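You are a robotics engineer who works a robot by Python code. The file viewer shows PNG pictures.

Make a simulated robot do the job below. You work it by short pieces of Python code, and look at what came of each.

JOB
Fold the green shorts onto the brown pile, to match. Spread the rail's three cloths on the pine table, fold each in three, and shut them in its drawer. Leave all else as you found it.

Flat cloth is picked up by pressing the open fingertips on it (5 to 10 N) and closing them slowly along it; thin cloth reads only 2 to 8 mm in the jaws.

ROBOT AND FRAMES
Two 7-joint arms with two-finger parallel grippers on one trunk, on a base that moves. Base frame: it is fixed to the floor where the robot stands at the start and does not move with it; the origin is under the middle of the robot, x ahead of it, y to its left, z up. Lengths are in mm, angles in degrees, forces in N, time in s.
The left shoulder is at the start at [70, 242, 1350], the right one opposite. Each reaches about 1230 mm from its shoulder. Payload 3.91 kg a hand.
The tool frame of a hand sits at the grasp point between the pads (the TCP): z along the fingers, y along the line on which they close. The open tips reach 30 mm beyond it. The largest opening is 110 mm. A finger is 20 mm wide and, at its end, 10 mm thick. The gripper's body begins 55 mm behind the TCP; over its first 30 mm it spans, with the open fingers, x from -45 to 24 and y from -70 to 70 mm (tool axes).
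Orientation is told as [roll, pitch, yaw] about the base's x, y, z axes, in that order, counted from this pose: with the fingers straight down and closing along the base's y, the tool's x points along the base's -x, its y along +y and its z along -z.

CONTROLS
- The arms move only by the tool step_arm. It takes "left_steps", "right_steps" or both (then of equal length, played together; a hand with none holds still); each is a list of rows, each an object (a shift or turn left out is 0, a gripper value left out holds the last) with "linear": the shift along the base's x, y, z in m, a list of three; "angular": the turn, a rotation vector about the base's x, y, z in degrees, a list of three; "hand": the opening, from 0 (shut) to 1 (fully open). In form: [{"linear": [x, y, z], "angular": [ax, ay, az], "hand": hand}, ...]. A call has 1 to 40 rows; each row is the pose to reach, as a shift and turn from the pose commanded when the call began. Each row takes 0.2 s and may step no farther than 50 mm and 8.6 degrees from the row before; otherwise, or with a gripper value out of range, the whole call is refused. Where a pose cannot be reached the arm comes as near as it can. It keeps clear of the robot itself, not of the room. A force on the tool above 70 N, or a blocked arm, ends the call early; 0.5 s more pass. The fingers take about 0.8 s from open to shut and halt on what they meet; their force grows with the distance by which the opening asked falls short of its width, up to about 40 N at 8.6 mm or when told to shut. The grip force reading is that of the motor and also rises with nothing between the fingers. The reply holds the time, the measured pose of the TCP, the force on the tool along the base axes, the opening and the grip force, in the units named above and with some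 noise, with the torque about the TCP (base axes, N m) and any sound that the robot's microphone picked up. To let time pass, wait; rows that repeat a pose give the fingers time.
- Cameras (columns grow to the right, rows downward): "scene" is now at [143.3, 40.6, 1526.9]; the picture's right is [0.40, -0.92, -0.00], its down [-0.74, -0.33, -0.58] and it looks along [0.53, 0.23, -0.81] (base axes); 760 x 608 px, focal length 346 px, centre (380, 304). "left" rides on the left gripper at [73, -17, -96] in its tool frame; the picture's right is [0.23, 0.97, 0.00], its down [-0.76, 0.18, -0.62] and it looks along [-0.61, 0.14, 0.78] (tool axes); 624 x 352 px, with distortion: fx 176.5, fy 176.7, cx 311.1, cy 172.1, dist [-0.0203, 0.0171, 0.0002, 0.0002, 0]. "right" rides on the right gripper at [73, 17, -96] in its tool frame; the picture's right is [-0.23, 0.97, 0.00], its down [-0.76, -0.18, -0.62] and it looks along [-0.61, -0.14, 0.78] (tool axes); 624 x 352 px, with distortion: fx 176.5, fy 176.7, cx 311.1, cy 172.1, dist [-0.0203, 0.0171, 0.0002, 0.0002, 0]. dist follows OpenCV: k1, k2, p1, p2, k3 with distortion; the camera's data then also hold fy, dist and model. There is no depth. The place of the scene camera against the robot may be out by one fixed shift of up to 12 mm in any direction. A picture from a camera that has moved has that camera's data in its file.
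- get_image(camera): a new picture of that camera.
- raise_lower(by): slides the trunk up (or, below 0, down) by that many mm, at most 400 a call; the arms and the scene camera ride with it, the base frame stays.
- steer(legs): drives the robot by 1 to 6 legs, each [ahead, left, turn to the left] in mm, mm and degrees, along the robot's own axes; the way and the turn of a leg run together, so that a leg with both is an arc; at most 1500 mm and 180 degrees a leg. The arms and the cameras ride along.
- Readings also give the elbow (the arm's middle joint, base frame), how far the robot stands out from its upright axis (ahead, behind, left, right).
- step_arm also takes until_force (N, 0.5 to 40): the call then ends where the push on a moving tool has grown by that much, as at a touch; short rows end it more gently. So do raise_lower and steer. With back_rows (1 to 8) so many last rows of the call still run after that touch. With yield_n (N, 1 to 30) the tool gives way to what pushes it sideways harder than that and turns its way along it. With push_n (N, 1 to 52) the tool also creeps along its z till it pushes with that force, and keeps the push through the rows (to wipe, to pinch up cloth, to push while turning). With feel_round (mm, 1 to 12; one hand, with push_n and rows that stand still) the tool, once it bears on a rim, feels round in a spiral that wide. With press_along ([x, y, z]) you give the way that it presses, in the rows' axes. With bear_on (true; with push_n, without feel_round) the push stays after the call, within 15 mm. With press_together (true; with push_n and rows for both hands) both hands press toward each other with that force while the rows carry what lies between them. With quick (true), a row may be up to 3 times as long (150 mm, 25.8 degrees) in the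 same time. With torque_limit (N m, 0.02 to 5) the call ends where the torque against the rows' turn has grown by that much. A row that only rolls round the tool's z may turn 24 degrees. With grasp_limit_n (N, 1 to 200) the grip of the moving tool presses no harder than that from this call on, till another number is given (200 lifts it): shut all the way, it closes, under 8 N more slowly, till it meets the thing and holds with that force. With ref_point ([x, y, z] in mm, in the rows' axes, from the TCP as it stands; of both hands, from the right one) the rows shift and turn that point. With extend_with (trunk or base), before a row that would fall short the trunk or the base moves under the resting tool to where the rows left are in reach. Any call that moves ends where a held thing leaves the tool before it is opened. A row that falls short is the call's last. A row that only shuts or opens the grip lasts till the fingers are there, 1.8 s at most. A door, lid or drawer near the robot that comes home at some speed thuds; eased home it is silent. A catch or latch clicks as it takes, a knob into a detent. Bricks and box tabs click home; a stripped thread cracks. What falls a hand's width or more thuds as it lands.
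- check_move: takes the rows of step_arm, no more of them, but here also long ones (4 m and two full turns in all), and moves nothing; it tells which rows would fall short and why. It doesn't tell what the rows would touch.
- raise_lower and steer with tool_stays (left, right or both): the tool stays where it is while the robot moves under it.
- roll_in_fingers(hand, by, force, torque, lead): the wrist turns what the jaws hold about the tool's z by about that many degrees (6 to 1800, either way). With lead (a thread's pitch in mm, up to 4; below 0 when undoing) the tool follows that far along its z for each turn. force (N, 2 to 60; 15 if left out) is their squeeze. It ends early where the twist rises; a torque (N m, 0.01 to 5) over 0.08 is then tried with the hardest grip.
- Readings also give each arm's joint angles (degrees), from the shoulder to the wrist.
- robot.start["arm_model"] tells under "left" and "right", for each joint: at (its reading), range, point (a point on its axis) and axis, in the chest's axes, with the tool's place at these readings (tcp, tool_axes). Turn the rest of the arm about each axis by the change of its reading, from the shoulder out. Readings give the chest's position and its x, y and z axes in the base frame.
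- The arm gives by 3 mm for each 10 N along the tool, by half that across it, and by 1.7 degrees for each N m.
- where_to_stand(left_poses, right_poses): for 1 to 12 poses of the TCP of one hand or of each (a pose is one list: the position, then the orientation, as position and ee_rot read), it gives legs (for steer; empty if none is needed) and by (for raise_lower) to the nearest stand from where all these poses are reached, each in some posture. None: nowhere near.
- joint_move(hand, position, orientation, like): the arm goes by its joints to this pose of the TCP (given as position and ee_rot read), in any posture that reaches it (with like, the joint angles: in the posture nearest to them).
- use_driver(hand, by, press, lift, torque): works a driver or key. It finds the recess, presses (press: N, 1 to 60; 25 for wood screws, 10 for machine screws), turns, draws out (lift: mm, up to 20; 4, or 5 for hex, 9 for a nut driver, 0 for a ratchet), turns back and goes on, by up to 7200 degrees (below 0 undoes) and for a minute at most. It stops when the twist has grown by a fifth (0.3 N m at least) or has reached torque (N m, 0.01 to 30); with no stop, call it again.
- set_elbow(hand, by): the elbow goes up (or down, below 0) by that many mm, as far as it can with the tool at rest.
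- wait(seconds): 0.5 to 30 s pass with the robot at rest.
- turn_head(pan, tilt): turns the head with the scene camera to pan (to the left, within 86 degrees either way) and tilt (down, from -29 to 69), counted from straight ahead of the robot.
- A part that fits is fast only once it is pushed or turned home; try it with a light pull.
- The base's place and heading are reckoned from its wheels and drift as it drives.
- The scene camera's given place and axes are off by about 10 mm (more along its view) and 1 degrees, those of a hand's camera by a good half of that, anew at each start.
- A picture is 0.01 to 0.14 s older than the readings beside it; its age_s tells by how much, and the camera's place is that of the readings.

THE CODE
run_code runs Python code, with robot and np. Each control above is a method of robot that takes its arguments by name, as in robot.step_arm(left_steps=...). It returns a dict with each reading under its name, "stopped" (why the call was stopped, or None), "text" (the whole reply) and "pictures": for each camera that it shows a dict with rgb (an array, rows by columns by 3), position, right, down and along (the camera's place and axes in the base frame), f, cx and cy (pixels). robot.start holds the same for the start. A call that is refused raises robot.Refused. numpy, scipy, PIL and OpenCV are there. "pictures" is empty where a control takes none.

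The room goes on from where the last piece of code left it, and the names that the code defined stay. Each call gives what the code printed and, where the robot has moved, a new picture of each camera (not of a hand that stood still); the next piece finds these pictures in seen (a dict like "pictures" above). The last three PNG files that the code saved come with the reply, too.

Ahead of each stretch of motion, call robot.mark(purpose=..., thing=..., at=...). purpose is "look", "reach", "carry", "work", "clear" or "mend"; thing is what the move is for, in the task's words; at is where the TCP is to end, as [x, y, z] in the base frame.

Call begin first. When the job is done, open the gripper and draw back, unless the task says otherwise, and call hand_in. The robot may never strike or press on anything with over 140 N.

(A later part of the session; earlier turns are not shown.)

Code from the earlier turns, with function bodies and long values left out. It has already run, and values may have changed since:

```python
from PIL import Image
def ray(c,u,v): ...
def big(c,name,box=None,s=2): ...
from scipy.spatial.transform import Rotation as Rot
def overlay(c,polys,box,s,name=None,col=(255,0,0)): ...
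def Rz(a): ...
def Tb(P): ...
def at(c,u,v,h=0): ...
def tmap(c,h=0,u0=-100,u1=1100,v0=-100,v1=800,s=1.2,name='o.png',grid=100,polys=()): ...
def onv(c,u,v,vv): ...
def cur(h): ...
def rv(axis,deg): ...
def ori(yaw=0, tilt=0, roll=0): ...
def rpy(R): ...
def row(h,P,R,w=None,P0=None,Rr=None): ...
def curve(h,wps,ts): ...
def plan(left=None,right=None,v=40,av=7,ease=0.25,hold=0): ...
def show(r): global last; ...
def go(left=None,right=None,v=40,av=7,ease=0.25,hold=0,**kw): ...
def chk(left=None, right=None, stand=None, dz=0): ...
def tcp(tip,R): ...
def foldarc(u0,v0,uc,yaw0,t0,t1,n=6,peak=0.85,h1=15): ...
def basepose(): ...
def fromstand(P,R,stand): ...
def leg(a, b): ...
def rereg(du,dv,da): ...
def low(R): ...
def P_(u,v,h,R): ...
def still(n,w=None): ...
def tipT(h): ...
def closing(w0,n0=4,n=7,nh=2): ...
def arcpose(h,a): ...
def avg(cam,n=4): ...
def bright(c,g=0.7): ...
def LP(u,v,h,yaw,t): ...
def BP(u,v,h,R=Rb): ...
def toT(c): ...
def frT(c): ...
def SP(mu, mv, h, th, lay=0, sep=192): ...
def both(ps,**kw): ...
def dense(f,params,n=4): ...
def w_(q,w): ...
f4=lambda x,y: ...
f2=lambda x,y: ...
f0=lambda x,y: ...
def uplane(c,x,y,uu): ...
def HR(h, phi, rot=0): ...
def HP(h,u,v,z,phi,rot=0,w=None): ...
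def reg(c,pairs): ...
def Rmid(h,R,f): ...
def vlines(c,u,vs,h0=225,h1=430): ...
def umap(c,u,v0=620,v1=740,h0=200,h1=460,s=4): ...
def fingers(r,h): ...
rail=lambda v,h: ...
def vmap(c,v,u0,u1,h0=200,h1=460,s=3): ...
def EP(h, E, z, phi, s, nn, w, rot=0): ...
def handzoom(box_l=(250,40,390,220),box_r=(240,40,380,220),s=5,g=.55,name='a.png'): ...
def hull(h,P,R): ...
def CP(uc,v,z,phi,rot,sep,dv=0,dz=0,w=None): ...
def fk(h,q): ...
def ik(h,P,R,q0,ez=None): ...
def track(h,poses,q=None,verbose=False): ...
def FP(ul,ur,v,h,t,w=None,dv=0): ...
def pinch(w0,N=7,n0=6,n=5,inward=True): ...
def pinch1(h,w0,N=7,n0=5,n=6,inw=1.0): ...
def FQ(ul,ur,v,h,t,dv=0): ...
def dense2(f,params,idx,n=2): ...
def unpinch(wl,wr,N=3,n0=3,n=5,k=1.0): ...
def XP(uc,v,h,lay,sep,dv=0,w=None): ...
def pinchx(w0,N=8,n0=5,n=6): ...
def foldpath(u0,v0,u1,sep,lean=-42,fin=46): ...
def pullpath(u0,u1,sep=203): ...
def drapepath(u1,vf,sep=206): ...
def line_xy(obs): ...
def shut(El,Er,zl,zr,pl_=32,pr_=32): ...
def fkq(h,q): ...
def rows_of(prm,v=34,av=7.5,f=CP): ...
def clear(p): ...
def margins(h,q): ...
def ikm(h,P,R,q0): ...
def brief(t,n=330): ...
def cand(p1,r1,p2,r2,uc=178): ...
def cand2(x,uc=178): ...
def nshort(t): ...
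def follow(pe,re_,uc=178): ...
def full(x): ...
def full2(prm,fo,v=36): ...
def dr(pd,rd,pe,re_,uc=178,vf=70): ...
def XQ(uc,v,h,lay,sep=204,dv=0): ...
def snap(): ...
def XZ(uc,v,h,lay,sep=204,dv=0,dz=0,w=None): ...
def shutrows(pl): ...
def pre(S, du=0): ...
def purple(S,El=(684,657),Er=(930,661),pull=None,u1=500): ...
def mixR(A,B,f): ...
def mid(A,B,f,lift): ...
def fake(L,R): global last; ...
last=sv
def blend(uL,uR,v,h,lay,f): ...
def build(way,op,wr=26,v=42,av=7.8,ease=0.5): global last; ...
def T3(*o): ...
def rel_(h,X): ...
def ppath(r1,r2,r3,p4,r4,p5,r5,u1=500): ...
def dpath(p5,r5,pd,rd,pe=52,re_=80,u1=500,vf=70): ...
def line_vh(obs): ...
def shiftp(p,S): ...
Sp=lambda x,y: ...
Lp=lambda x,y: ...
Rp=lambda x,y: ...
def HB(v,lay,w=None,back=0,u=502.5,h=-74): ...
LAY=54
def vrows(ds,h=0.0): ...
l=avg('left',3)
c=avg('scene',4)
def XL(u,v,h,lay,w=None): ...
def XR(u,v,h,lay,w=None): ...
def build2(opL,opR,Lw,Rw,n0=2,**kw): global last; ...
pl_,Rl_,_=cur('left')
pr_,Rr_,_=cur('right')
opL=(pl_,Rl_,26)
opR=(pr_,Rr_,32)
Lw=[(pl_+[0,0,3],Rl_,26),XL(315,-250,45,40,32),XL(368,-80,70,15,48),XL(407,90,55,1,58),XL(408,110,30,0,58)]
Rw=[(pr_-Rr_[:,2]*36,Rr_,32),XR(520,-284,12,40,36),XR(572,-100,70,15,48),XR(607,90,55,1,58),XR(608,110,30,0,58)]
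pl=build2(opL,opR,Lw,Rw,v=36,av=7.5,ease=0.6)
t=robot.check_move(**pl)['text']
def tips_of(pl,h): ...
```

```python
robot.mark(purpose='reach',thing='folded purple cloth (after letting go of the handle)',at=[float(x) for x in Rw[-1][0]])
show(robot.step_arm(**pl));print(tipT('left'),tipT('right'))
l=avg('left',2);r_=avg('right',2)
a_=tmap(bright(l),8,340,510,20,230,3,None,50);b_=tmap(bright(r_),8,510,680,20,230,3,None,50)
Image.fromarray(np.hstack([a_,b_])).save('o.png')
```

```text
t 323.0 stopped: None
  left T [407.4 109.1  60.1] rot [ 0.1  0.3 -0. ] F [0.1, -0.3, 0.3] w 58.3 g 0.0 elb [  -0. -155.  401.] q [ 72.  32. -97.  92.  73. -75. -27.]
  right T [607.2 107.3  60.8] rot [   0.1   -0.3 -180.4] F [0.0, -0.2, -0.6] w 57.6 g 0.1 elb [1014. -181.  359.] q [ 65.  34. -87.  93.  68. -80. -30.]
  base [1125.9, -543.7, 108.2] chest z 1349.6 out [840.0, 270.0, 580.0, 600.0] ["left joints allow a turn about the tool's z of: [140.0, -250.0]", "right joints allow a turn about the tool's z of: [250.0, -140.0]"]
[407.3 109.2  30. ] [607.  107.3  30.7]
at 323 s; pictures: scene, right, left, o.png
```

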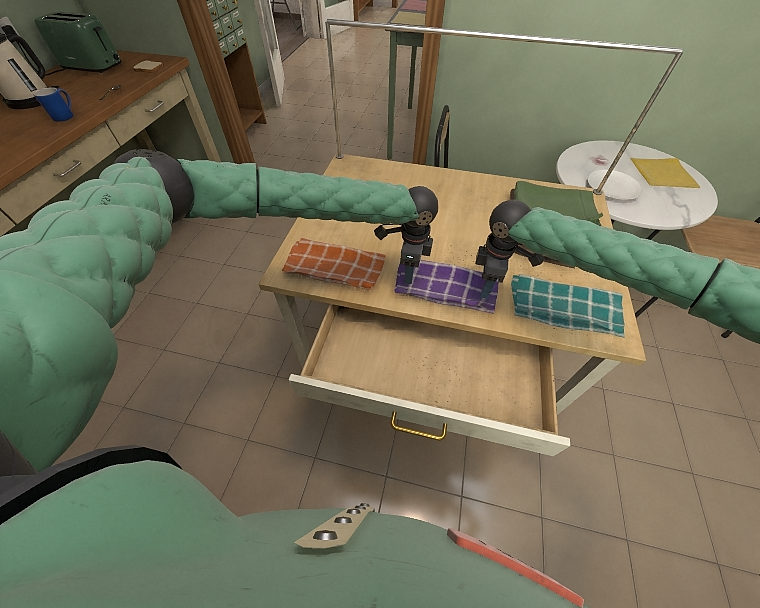

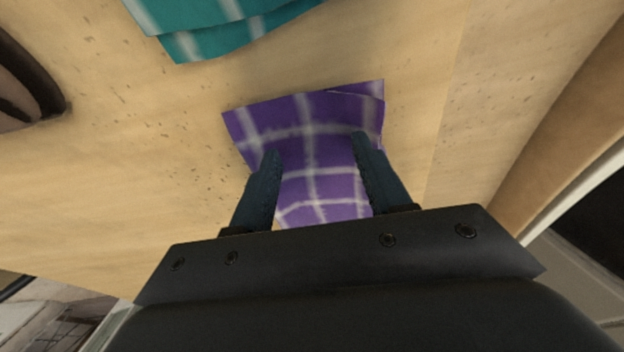

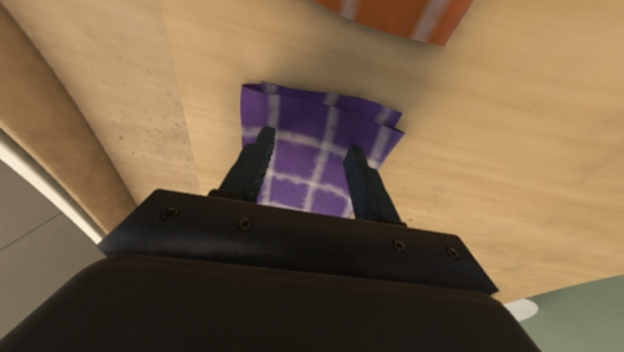

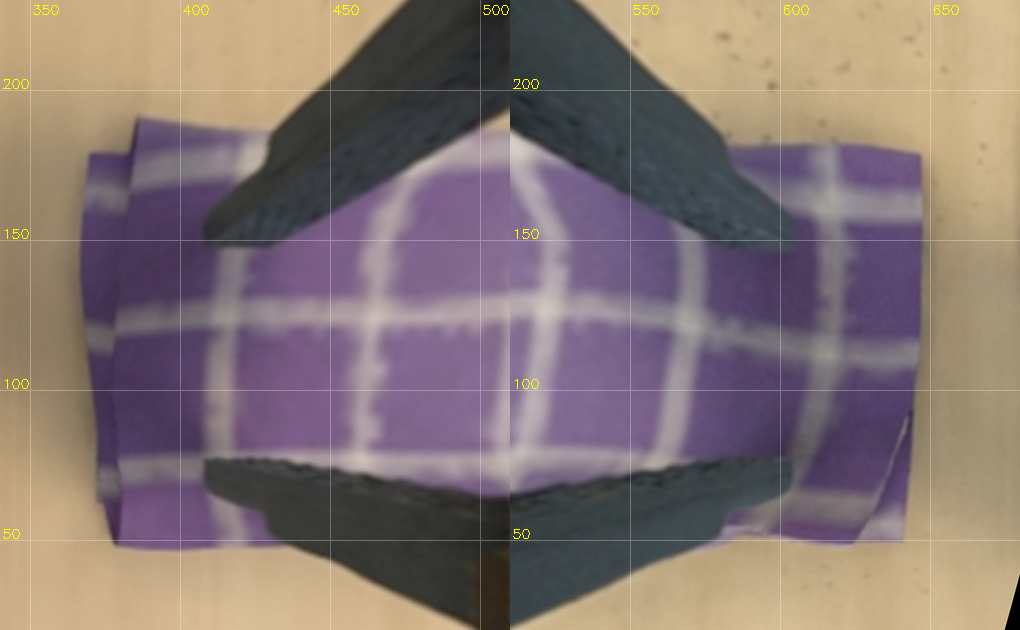

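```python
q=XP(507,110,14,0,200,0,58)
robot.mark(purpose='reach',thing='folded purple cloth',at=[float(x) for x in q[0][0]])
both([q],v=16)
r=pinchx(58,N=9)
def hz(name='h.png',bl=(215,40,435,220),br=(195,40,415,220)):
    l=avg('left',3);r_=avg('right',3)
    Image.fromarray(np.hstack([overlay(bright(l,.55),[],bl,4),overlay(bright(r_,.55),[],br,4)])).save(name);return l,r_
l,r_=hz()
c=avg('scene',3);overlay(bright(c,.7),[],(370,220,530,340),7,'s.png');
```

```text
t 323.9 stopped: None
  left T [406.4 110.8  43.8] rot [-0.3 -0.3 -0. ] F [0.1, -0.2, 0.2] w 58.3 g 0.1 elb [   2. -156.  392.] q [ 71.  31. -96.  90.  73. -74. -28.]
  right T [606.2 110.1  44.6] rot [   0.     0.2 -179.9] F [-0.2, -0.2, -0.2] w 57.6 g 0.1 elb [1008. -180.  352.] q [ 64.  34. -87.  91.  68. -79. -31.]
  base [1125.9, -543.7, 108.2] chest z 1349.6 out [850.0, 270.0, 580.0, 600.0] ["left joints allow a turn about the tool's z of: [140.0, -210.0]", "right joints allow a turn about the tool's z of: [250.0, -140.0]"]
t 327.5 stopped: None
  left T [406.5 111.1  36.8] rot [ 0.2 -0.4 -0. ] F [-0.4, 1.1, 10.9] w 8.3 g 38.5 elb [   4. -157.  387.] q [ 70.  31. -96.  90.  72. -73. -28.]
  right T [606.2 110.9  36.8] rot [   0.     0.2 -179.7] F [-0.5, 0.0, 7.8] w 4.7 g 40.6 elb [1005. -180.  347.] q [ 64.  33. -87.  90.  67. -79. -31.]
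  base [1125.9, -543.7, 108.2] chest z 1349.6 out [850.0, 270.0, 580.0, 590.0] ["left joints allow a turn about the tool's z of: [140.0, -210.0]", "right joints allow a turn about the tool's z of: [250.0, -140.0]"]
[406.7 111.2   6.7] [606.3 110.9   6.8]
at 328 s; pictures: scene, right, left, h.png, s.png
```

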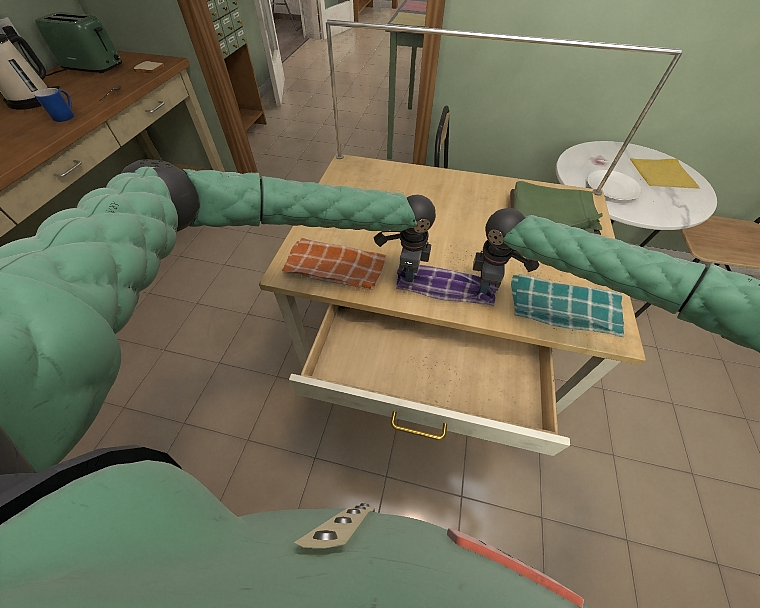

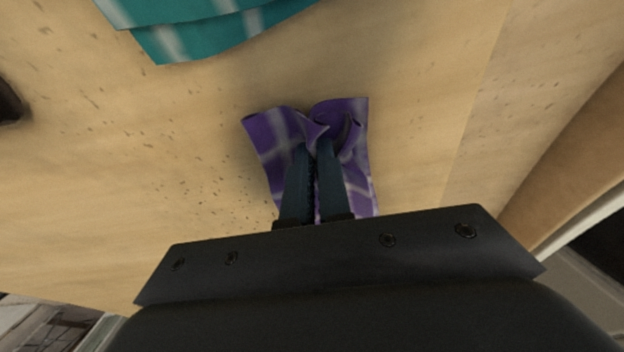

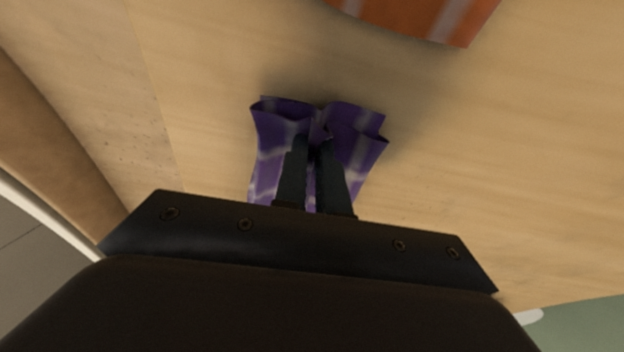

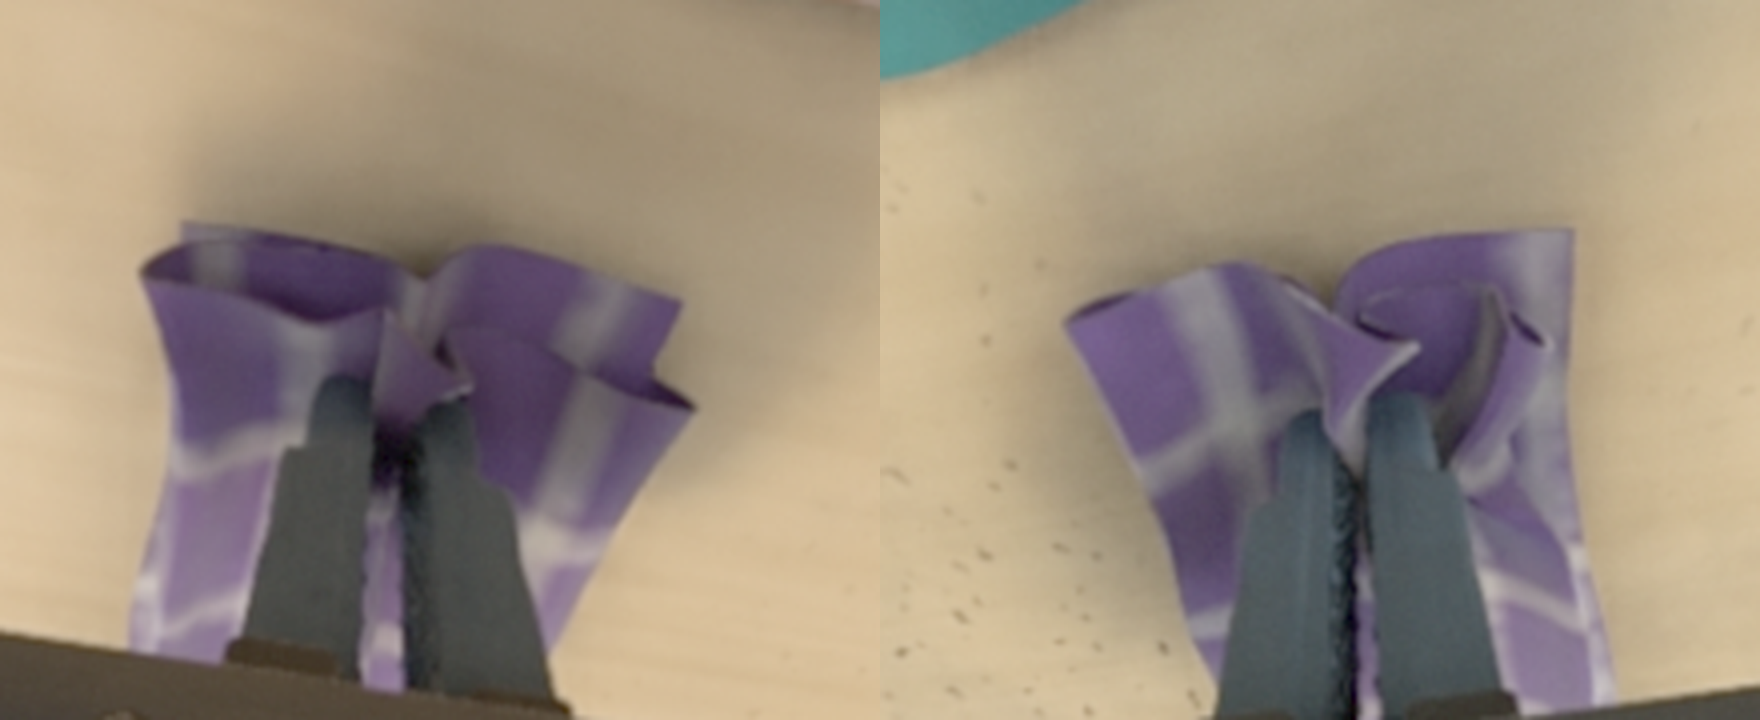

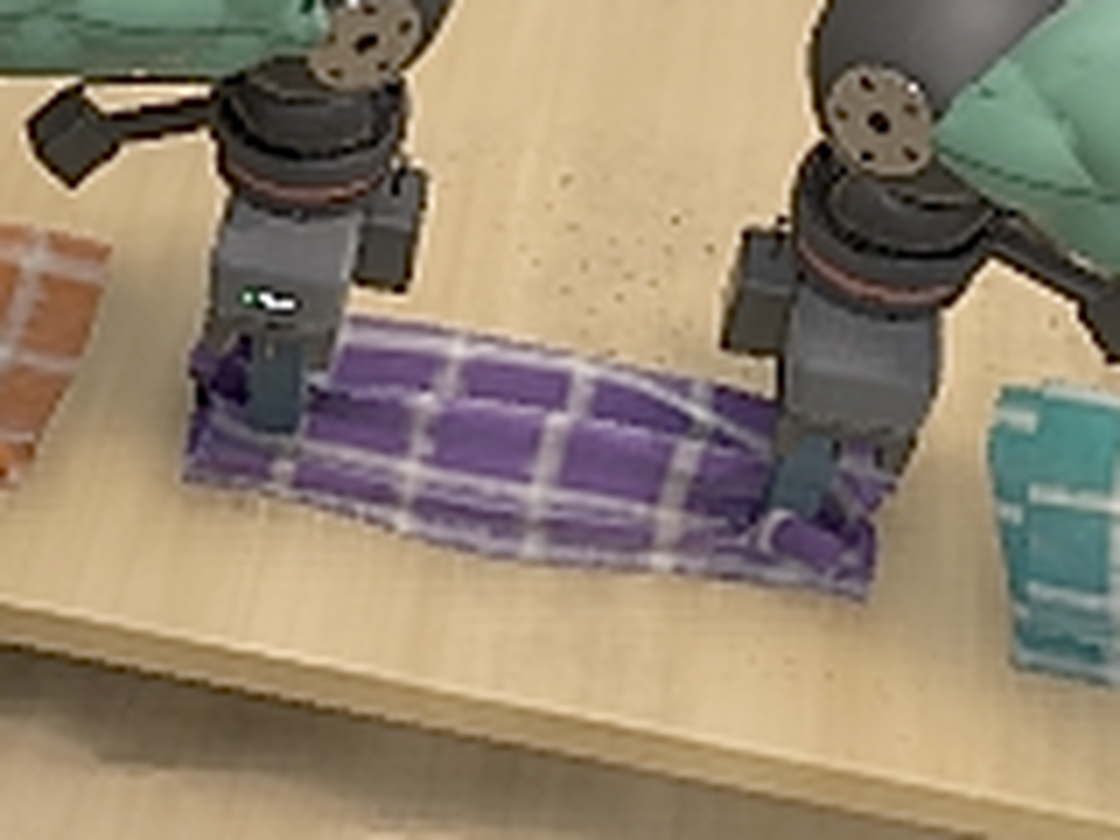

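```python
prm=[(506.5,111,6.8,0,199.6,0,0),(506.5,108,35,0,200,0,0),(506,70,66,0,201,0,0)]
pl,ps=rows_of(prm,v=16,f=XZ);shutrows(pl)
t=robot.check_move(**pl)['text'];print(len(pl['left_steps']),brief(t))
if nshort(t)==0:
    robot.mark(purpose='carry',thing='folded purple cloth',at=[float(x) for x in XP(502,-115,-98,0,200)[0][0]])
    show(robot.step_arm(**pl));print(tipT('left'),tipT('right'))
    l,r_=hz();c=avg('scene',3);overlay(bright(c,.7),[],(370,220,530,340),7,'s.png')
```

```text
6 every row is in reach
t 329.2 stopped: None
  left T [405.7  69.2  92.5] rot [-0.4  0.2 -0. ] F [1.6, 0.4, -0.1] w 6.1 g 29.2 elb [ -25. -165.  413.] q [ 73.  35. -96.  99.  73. -77. -23.]
  right T [607.2  68.8  92.1] rot [   0.1    0.  -180.1] F [-2.3, -0.5, -0.4] w 4.7 g 40.3 elb [1034. -192.  365.] q [ 65.  37. -86. 100.  68. -83. -26.]
  base [1125.9, -543.7, 108.2] chest z 1349.3 out [810.0, 270.0, 600.0, 620.0] ["left joints allow a turn about the tool's z of: [150.0, -220.0]", "right joints allow a turn about the tool's z of: [220.0, -150.0]"]
[405.6  69.   62.5] [607.2  68.8  62.1]
at 330 s; pictures: scene, right, left, h.png, s.png
```

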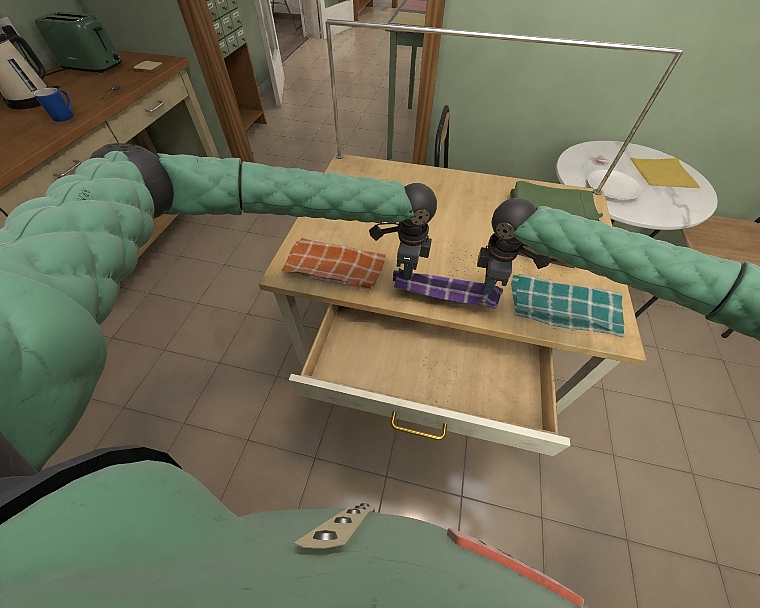

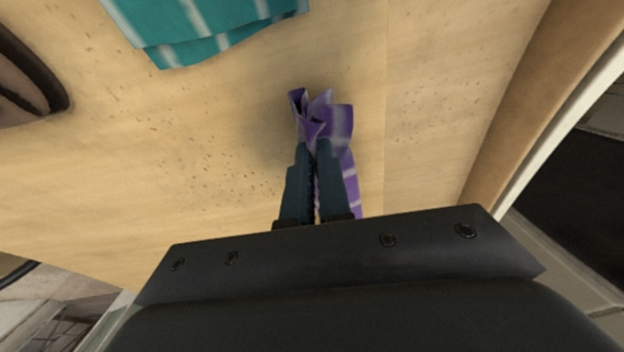

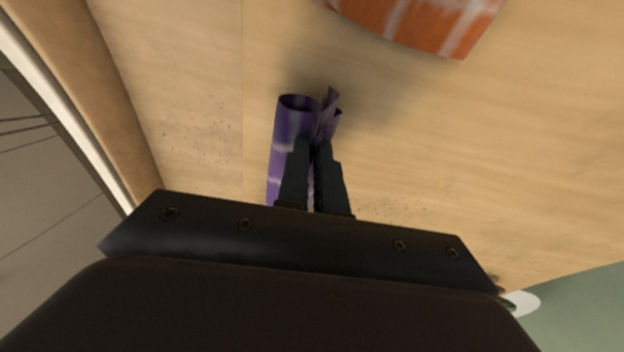

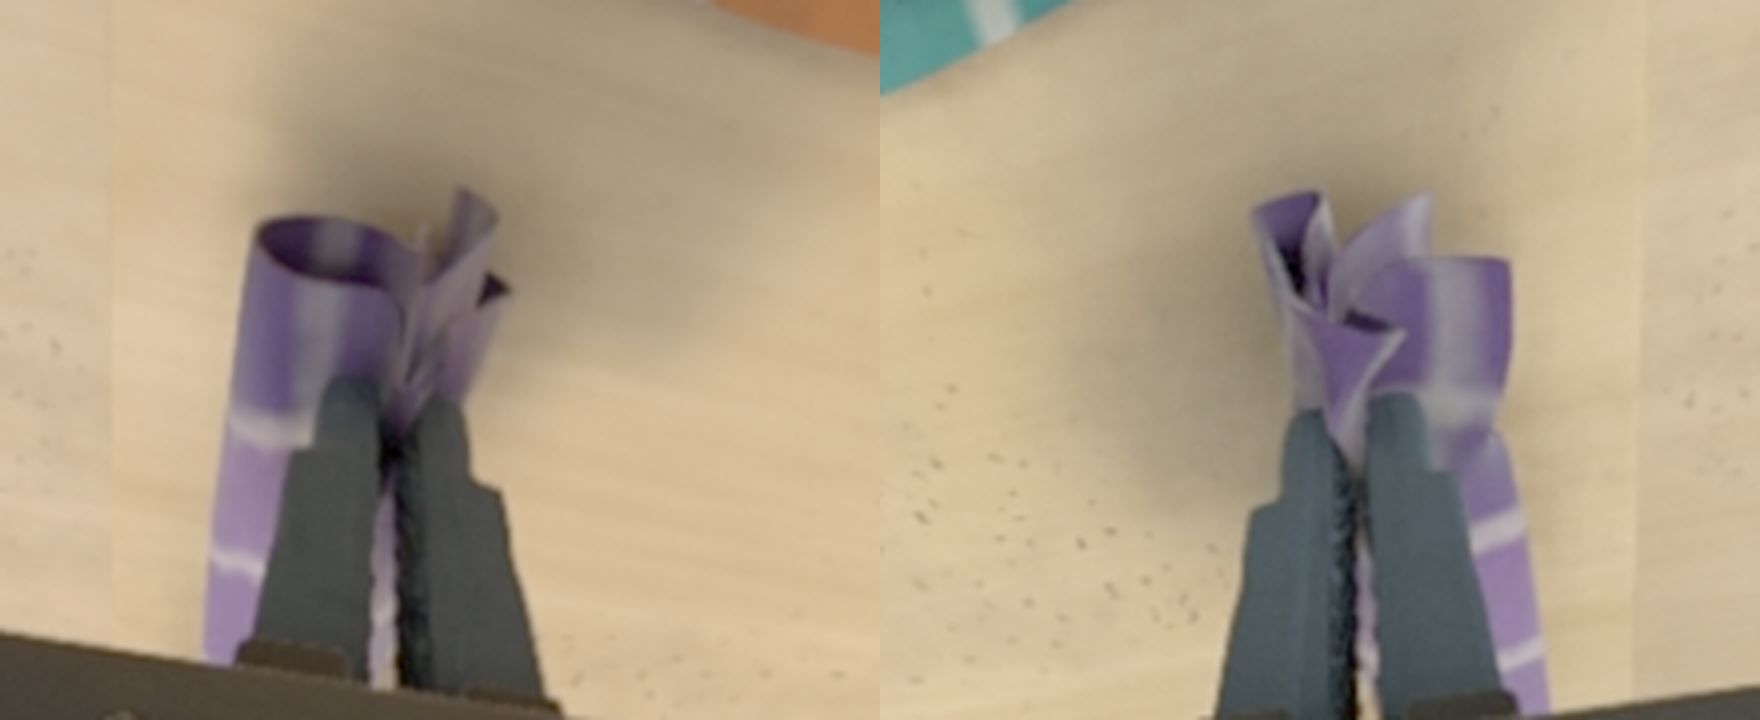

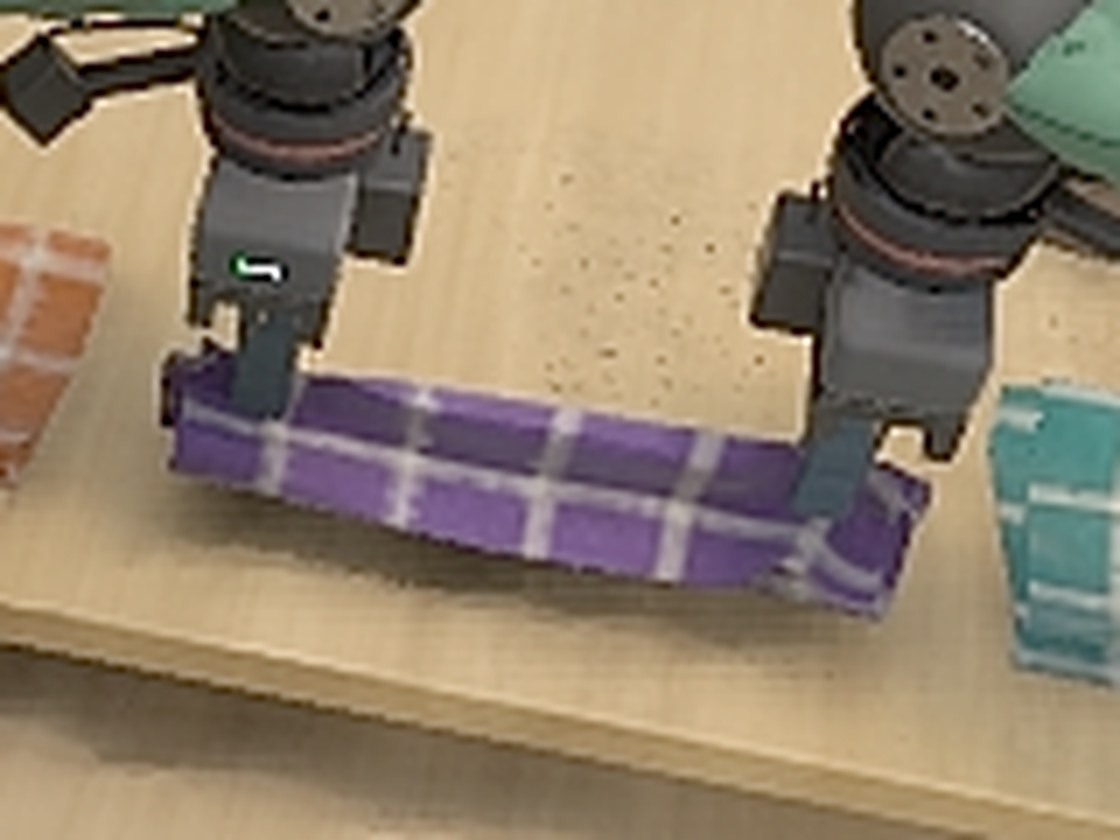

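```python
def atu(cam,x,y,u):
    o,d=ray(toT(cam),x,y);return (o+d*(u-o[0])/d[0]).round(0)
Lp=lambda x,y:(l,215+x/4-.5,40+y/4-.5);Rp=lambda x,y:(r_,195+(x-880)/4-.5,40+y/4-.5)
print('L mid-layer far end',atu(*Lp(460,187),369),atu(*Lp(498,218),369),'hinge',atu(*Lp(512,290),385),'free corner',atu(*Lp(422,228),374),'crease',atu(*Lp(255,238),378))
print('R hinge',atu(*Rp(1253,208),646),atu(*Rp(1320,192),646),'free corner',atu(*Rp(1430,192),641),'crease',atu(*Rp(1508,262),628))
A=umap(bright(l,.55),375,20,130,0,100,8);B=umap(bright(r_,.55),643,20,130,0,100,8);Image.fromarray(np.hstack([A,B])).save('h.png')
```

```text
L mid-layer far end [369.  78.   5.] [369.  85.  26.] hinge [385.  95.  20.] free corner [374.  69.  29.] crease [378.  37.  49.]
R hinge [646.  84.  24.] [646.  70.  26.] free corner [641.  48.  27.] crease [628.  36.  40.]
at 330 s; pictures: h.png
```

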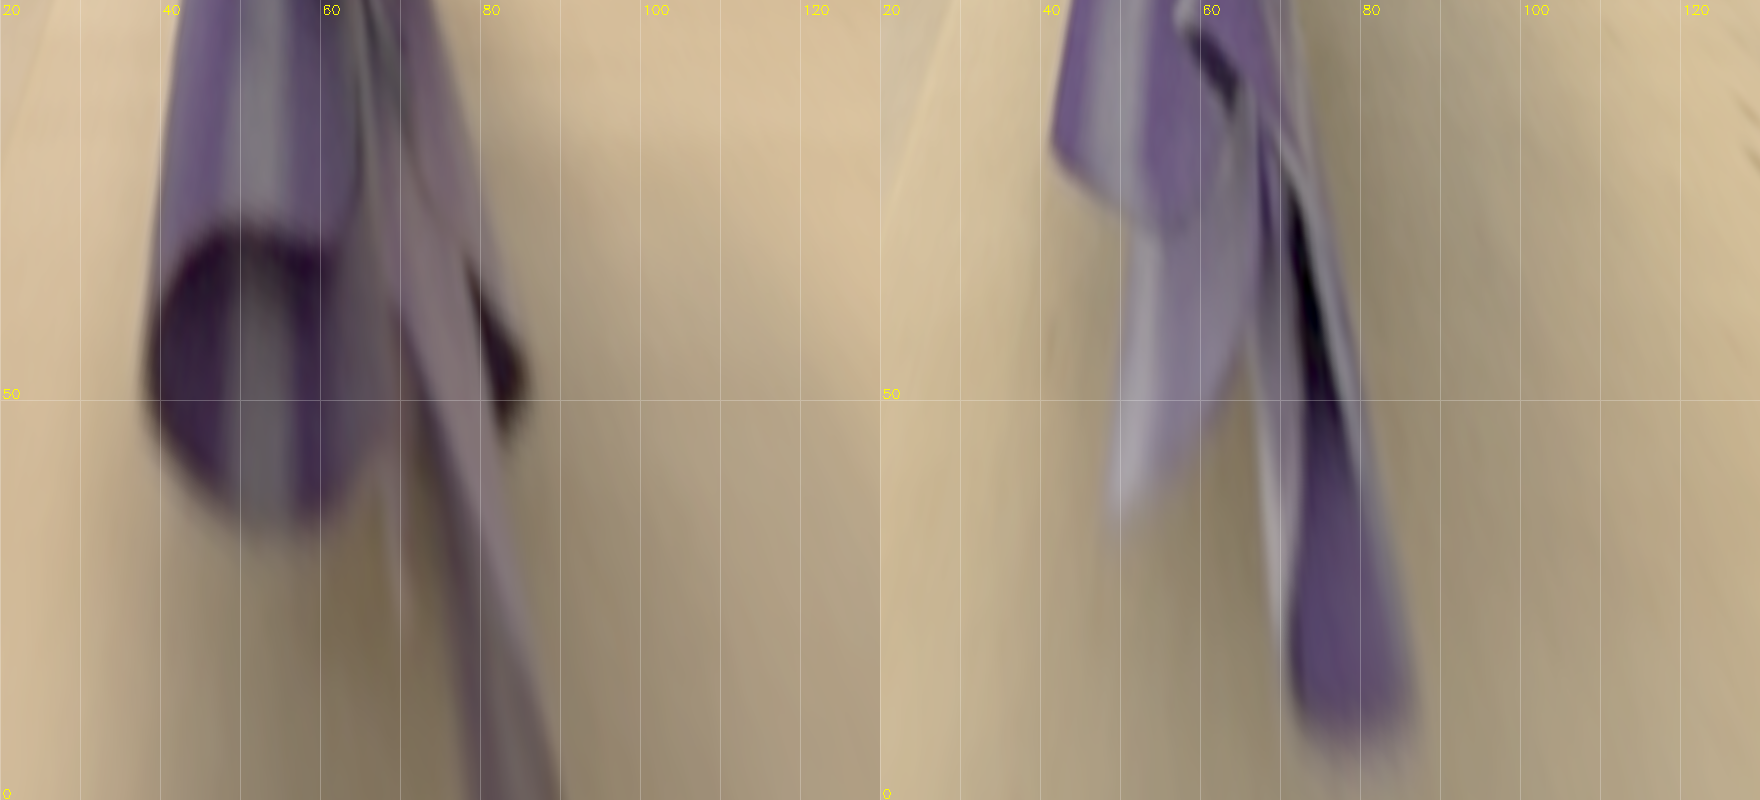

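```python
prm=[(506.4,69,62,0,201,0,0),(504,-35,60,0,200.5,0,0),(502,-88,18,0,200,0,0),(502,-99,-42,0,200,0,0)]
pl,ps=rows_of(prm,v=24,f=XZ);shutrows(pl)
t=robot.check_move(**pl)['text'];print(len(pl['left_steps']),brief(t))
if nshort(t)==0:
    robot.mark(purpose='carry',thing='folded purple cloth',at=[float(x) for x in XP(502,-115,-98,0,200)[0][0]])
    show(robot.step_arm(**pl));print(tipT('left'),tipT('right'))
    l,r_=hz();c=avg('scene',3)
    Image.fromarray(np.vstack([np.hstack([tmap(bright(x,.7),hh,180,820,-230,20,1.25,None,50) for x in (c,)]+[np.hstack([tmap(bright(l,.7),hh,180,500,-230,20,1.25,None,50),tmap(bright(r_,.7),hh,500,820,-230,20,1.25,None,50)])]) for hh in (-100,-106,-112)])).save('o.png')
```

```text
12 every row is in reach
t 332.8 stopped: None
  left T [402.  -99.  -12.4] rot [ 0.   0.2 -0. ] F [0.6, 0.0, -0.1] w 6.1 g 28.7 elb [ -57. -214.  350.] q [  64.   39. -102.  113.   58.  -73.   -9.]
  right T [602.1 -99.3 -11.5] rot [  -0.1   -0.1 -180.1] F [-0.5, -0.1, -0.3] w 4.7 g 39.8 elb [1066. -249.  309.] q [ 56.  41. -93. 113.  55. -78. -13.]
  base [1125.9, -543.7, 108.2] chest z 1350.0 out [630.0, 270.0, 640.0, 650.0] ["left joints allow a turn about the tool's z of: [180.0, -250.0]", "right joints allow a turn about the tool's z of: [250.0, -180.0]"]
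[401.9 -99.  -42.4] [602.  -99.3 -41.5]
at 333 s; pictures: scene, right, left, h.png, o.png
```

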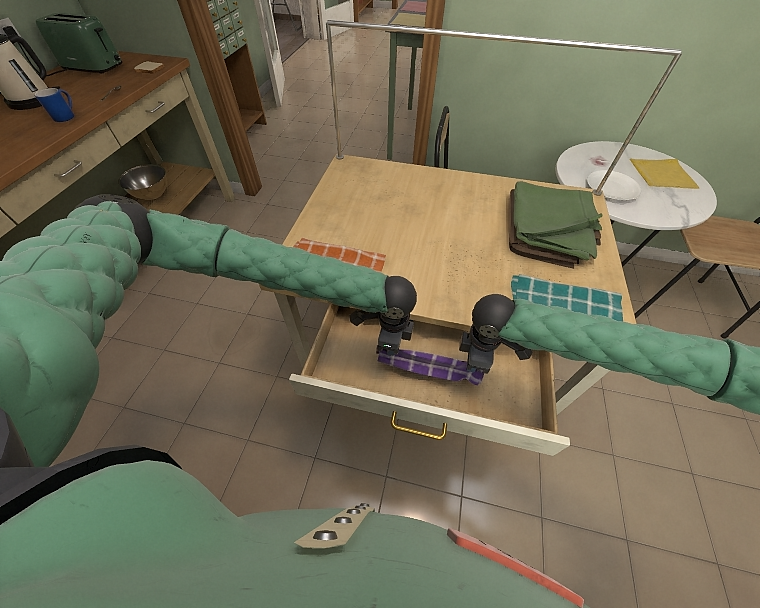

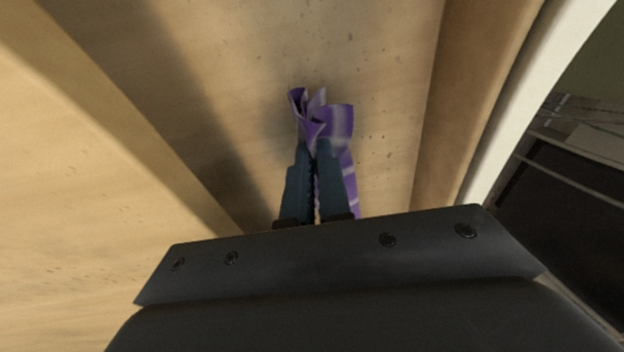

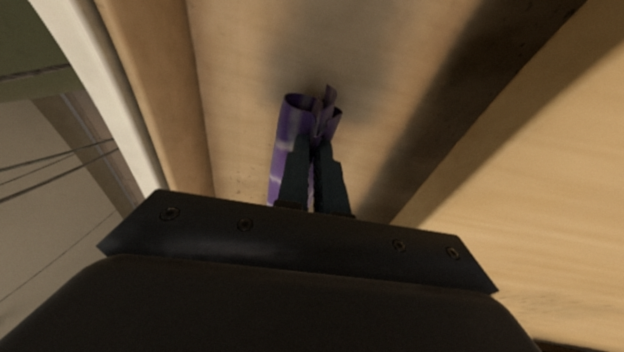

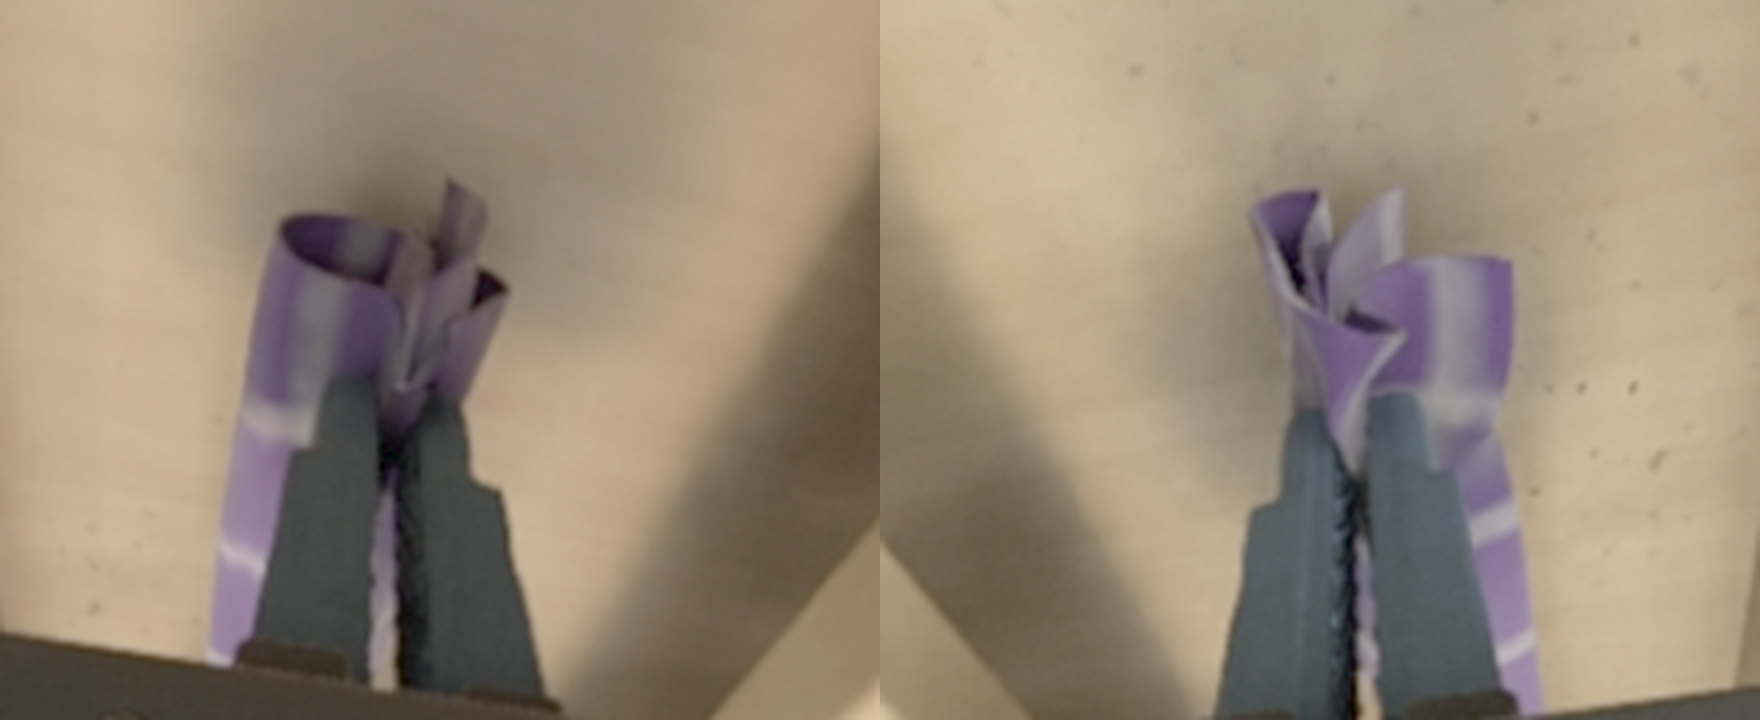

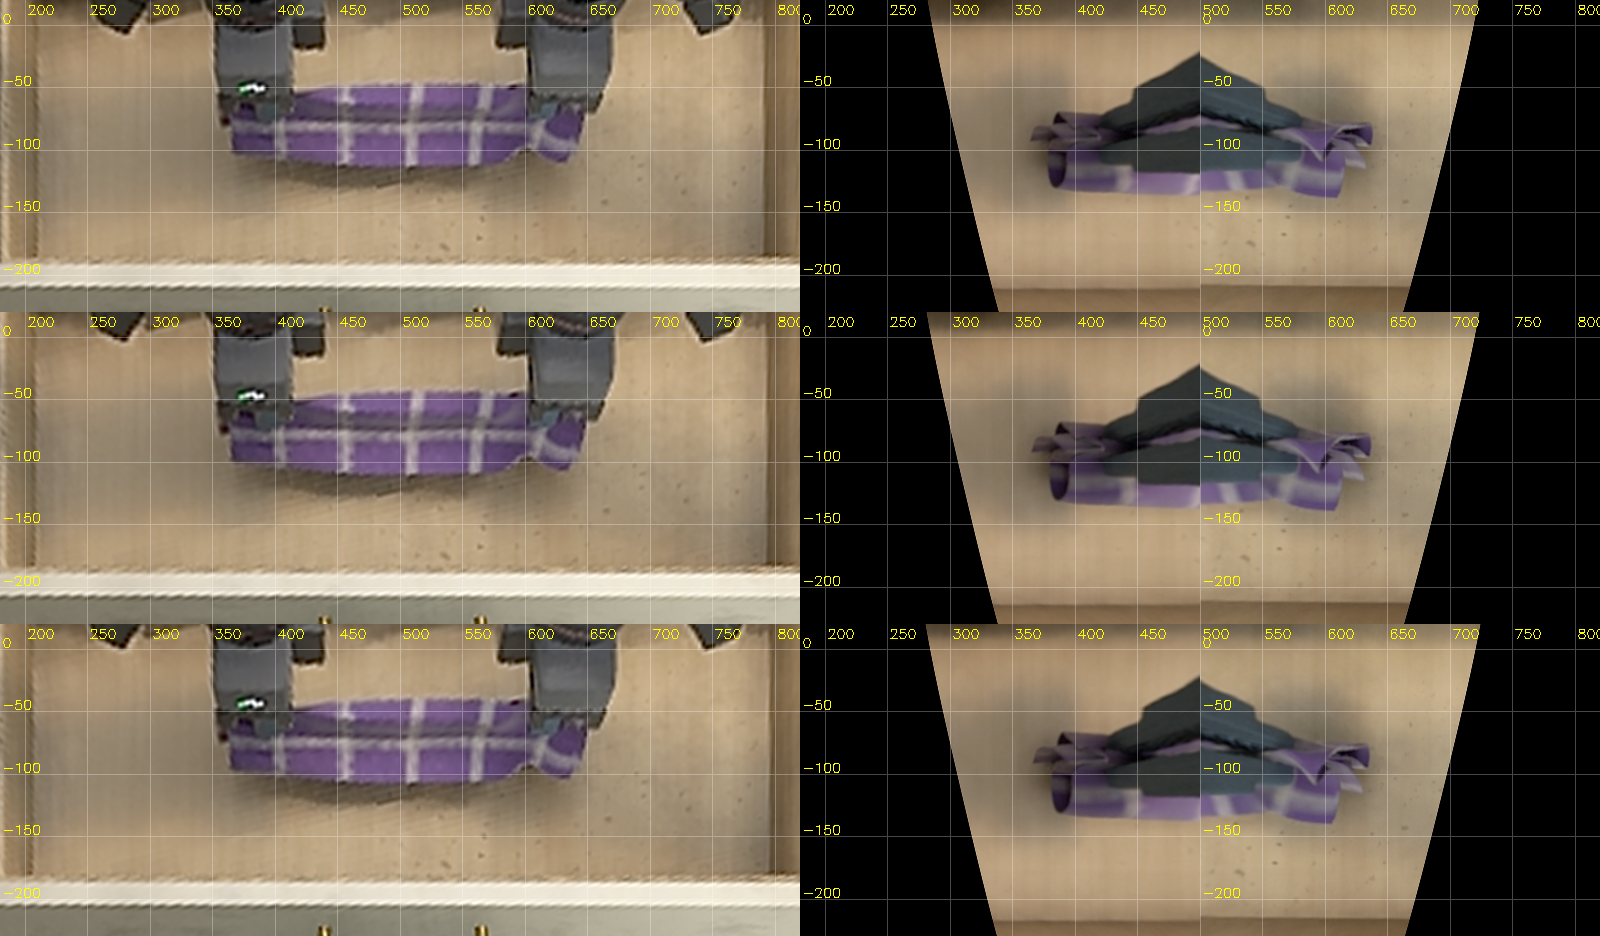

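```python
HF=-106
prm=[(502,-99,-42,0,200,0,0),(502,-101,HF+49,0,200,0,0),(502,-112,HF+41,0,200,0,0),(502,-131,HF+36,0,200,0,0)]
pl,ps=rows_of(prm,v=9,f=XZ);shutrows(pl);print(len(pl['left_steps']))
robot.mark(purpose='carry',thing='folded purple cloth',at=[float(x) for x in XP(502,-115,-98,0,200)[0][0]])
show(robot.step_arm(**pl));print(tipT('left'),tipT('right'))
l,r_=hz();c=avg('scene',3);overlay(bright(c,.7),[],(350,310,510,430),7,'s.png');
```

```text
7
t 334.8 stopped: None
  left T [ 401.5 -131.3  -40.3] rot [ 0.  -0.3 -0. ] F [0.4, 0.2, 0.0] w 6.1 g 29.4 elb [ -61. -228.  330.] q [  61.   39. -104.  114.   54.  -72.   -7.]
  right T [ 601.5 -130.6  -40.1] rot [  -0.1   -0.1 -180.1] F [-0.4, 0.0, -0.3] w 4.7 g 39.8 elb [1067. -262.  291.] q [ 53.  41. -94. 114.  51. -77. -11.]
  base [1125.9, -543.7, 108.2] chest z 1350.1 out [600.0, 270.0, 640.0, 650.0] ["left joints allow a turn about the tool's z of: [180.0, -250.0]", "right joints allow a turn about the tool's z of: [250.0, -180.0]"]
[ 401.7 -131.3  -70.4] [ 601.5 -130.5  -70.1]
at 335 s; pictures: scene, right, left, h.png, s.png
```

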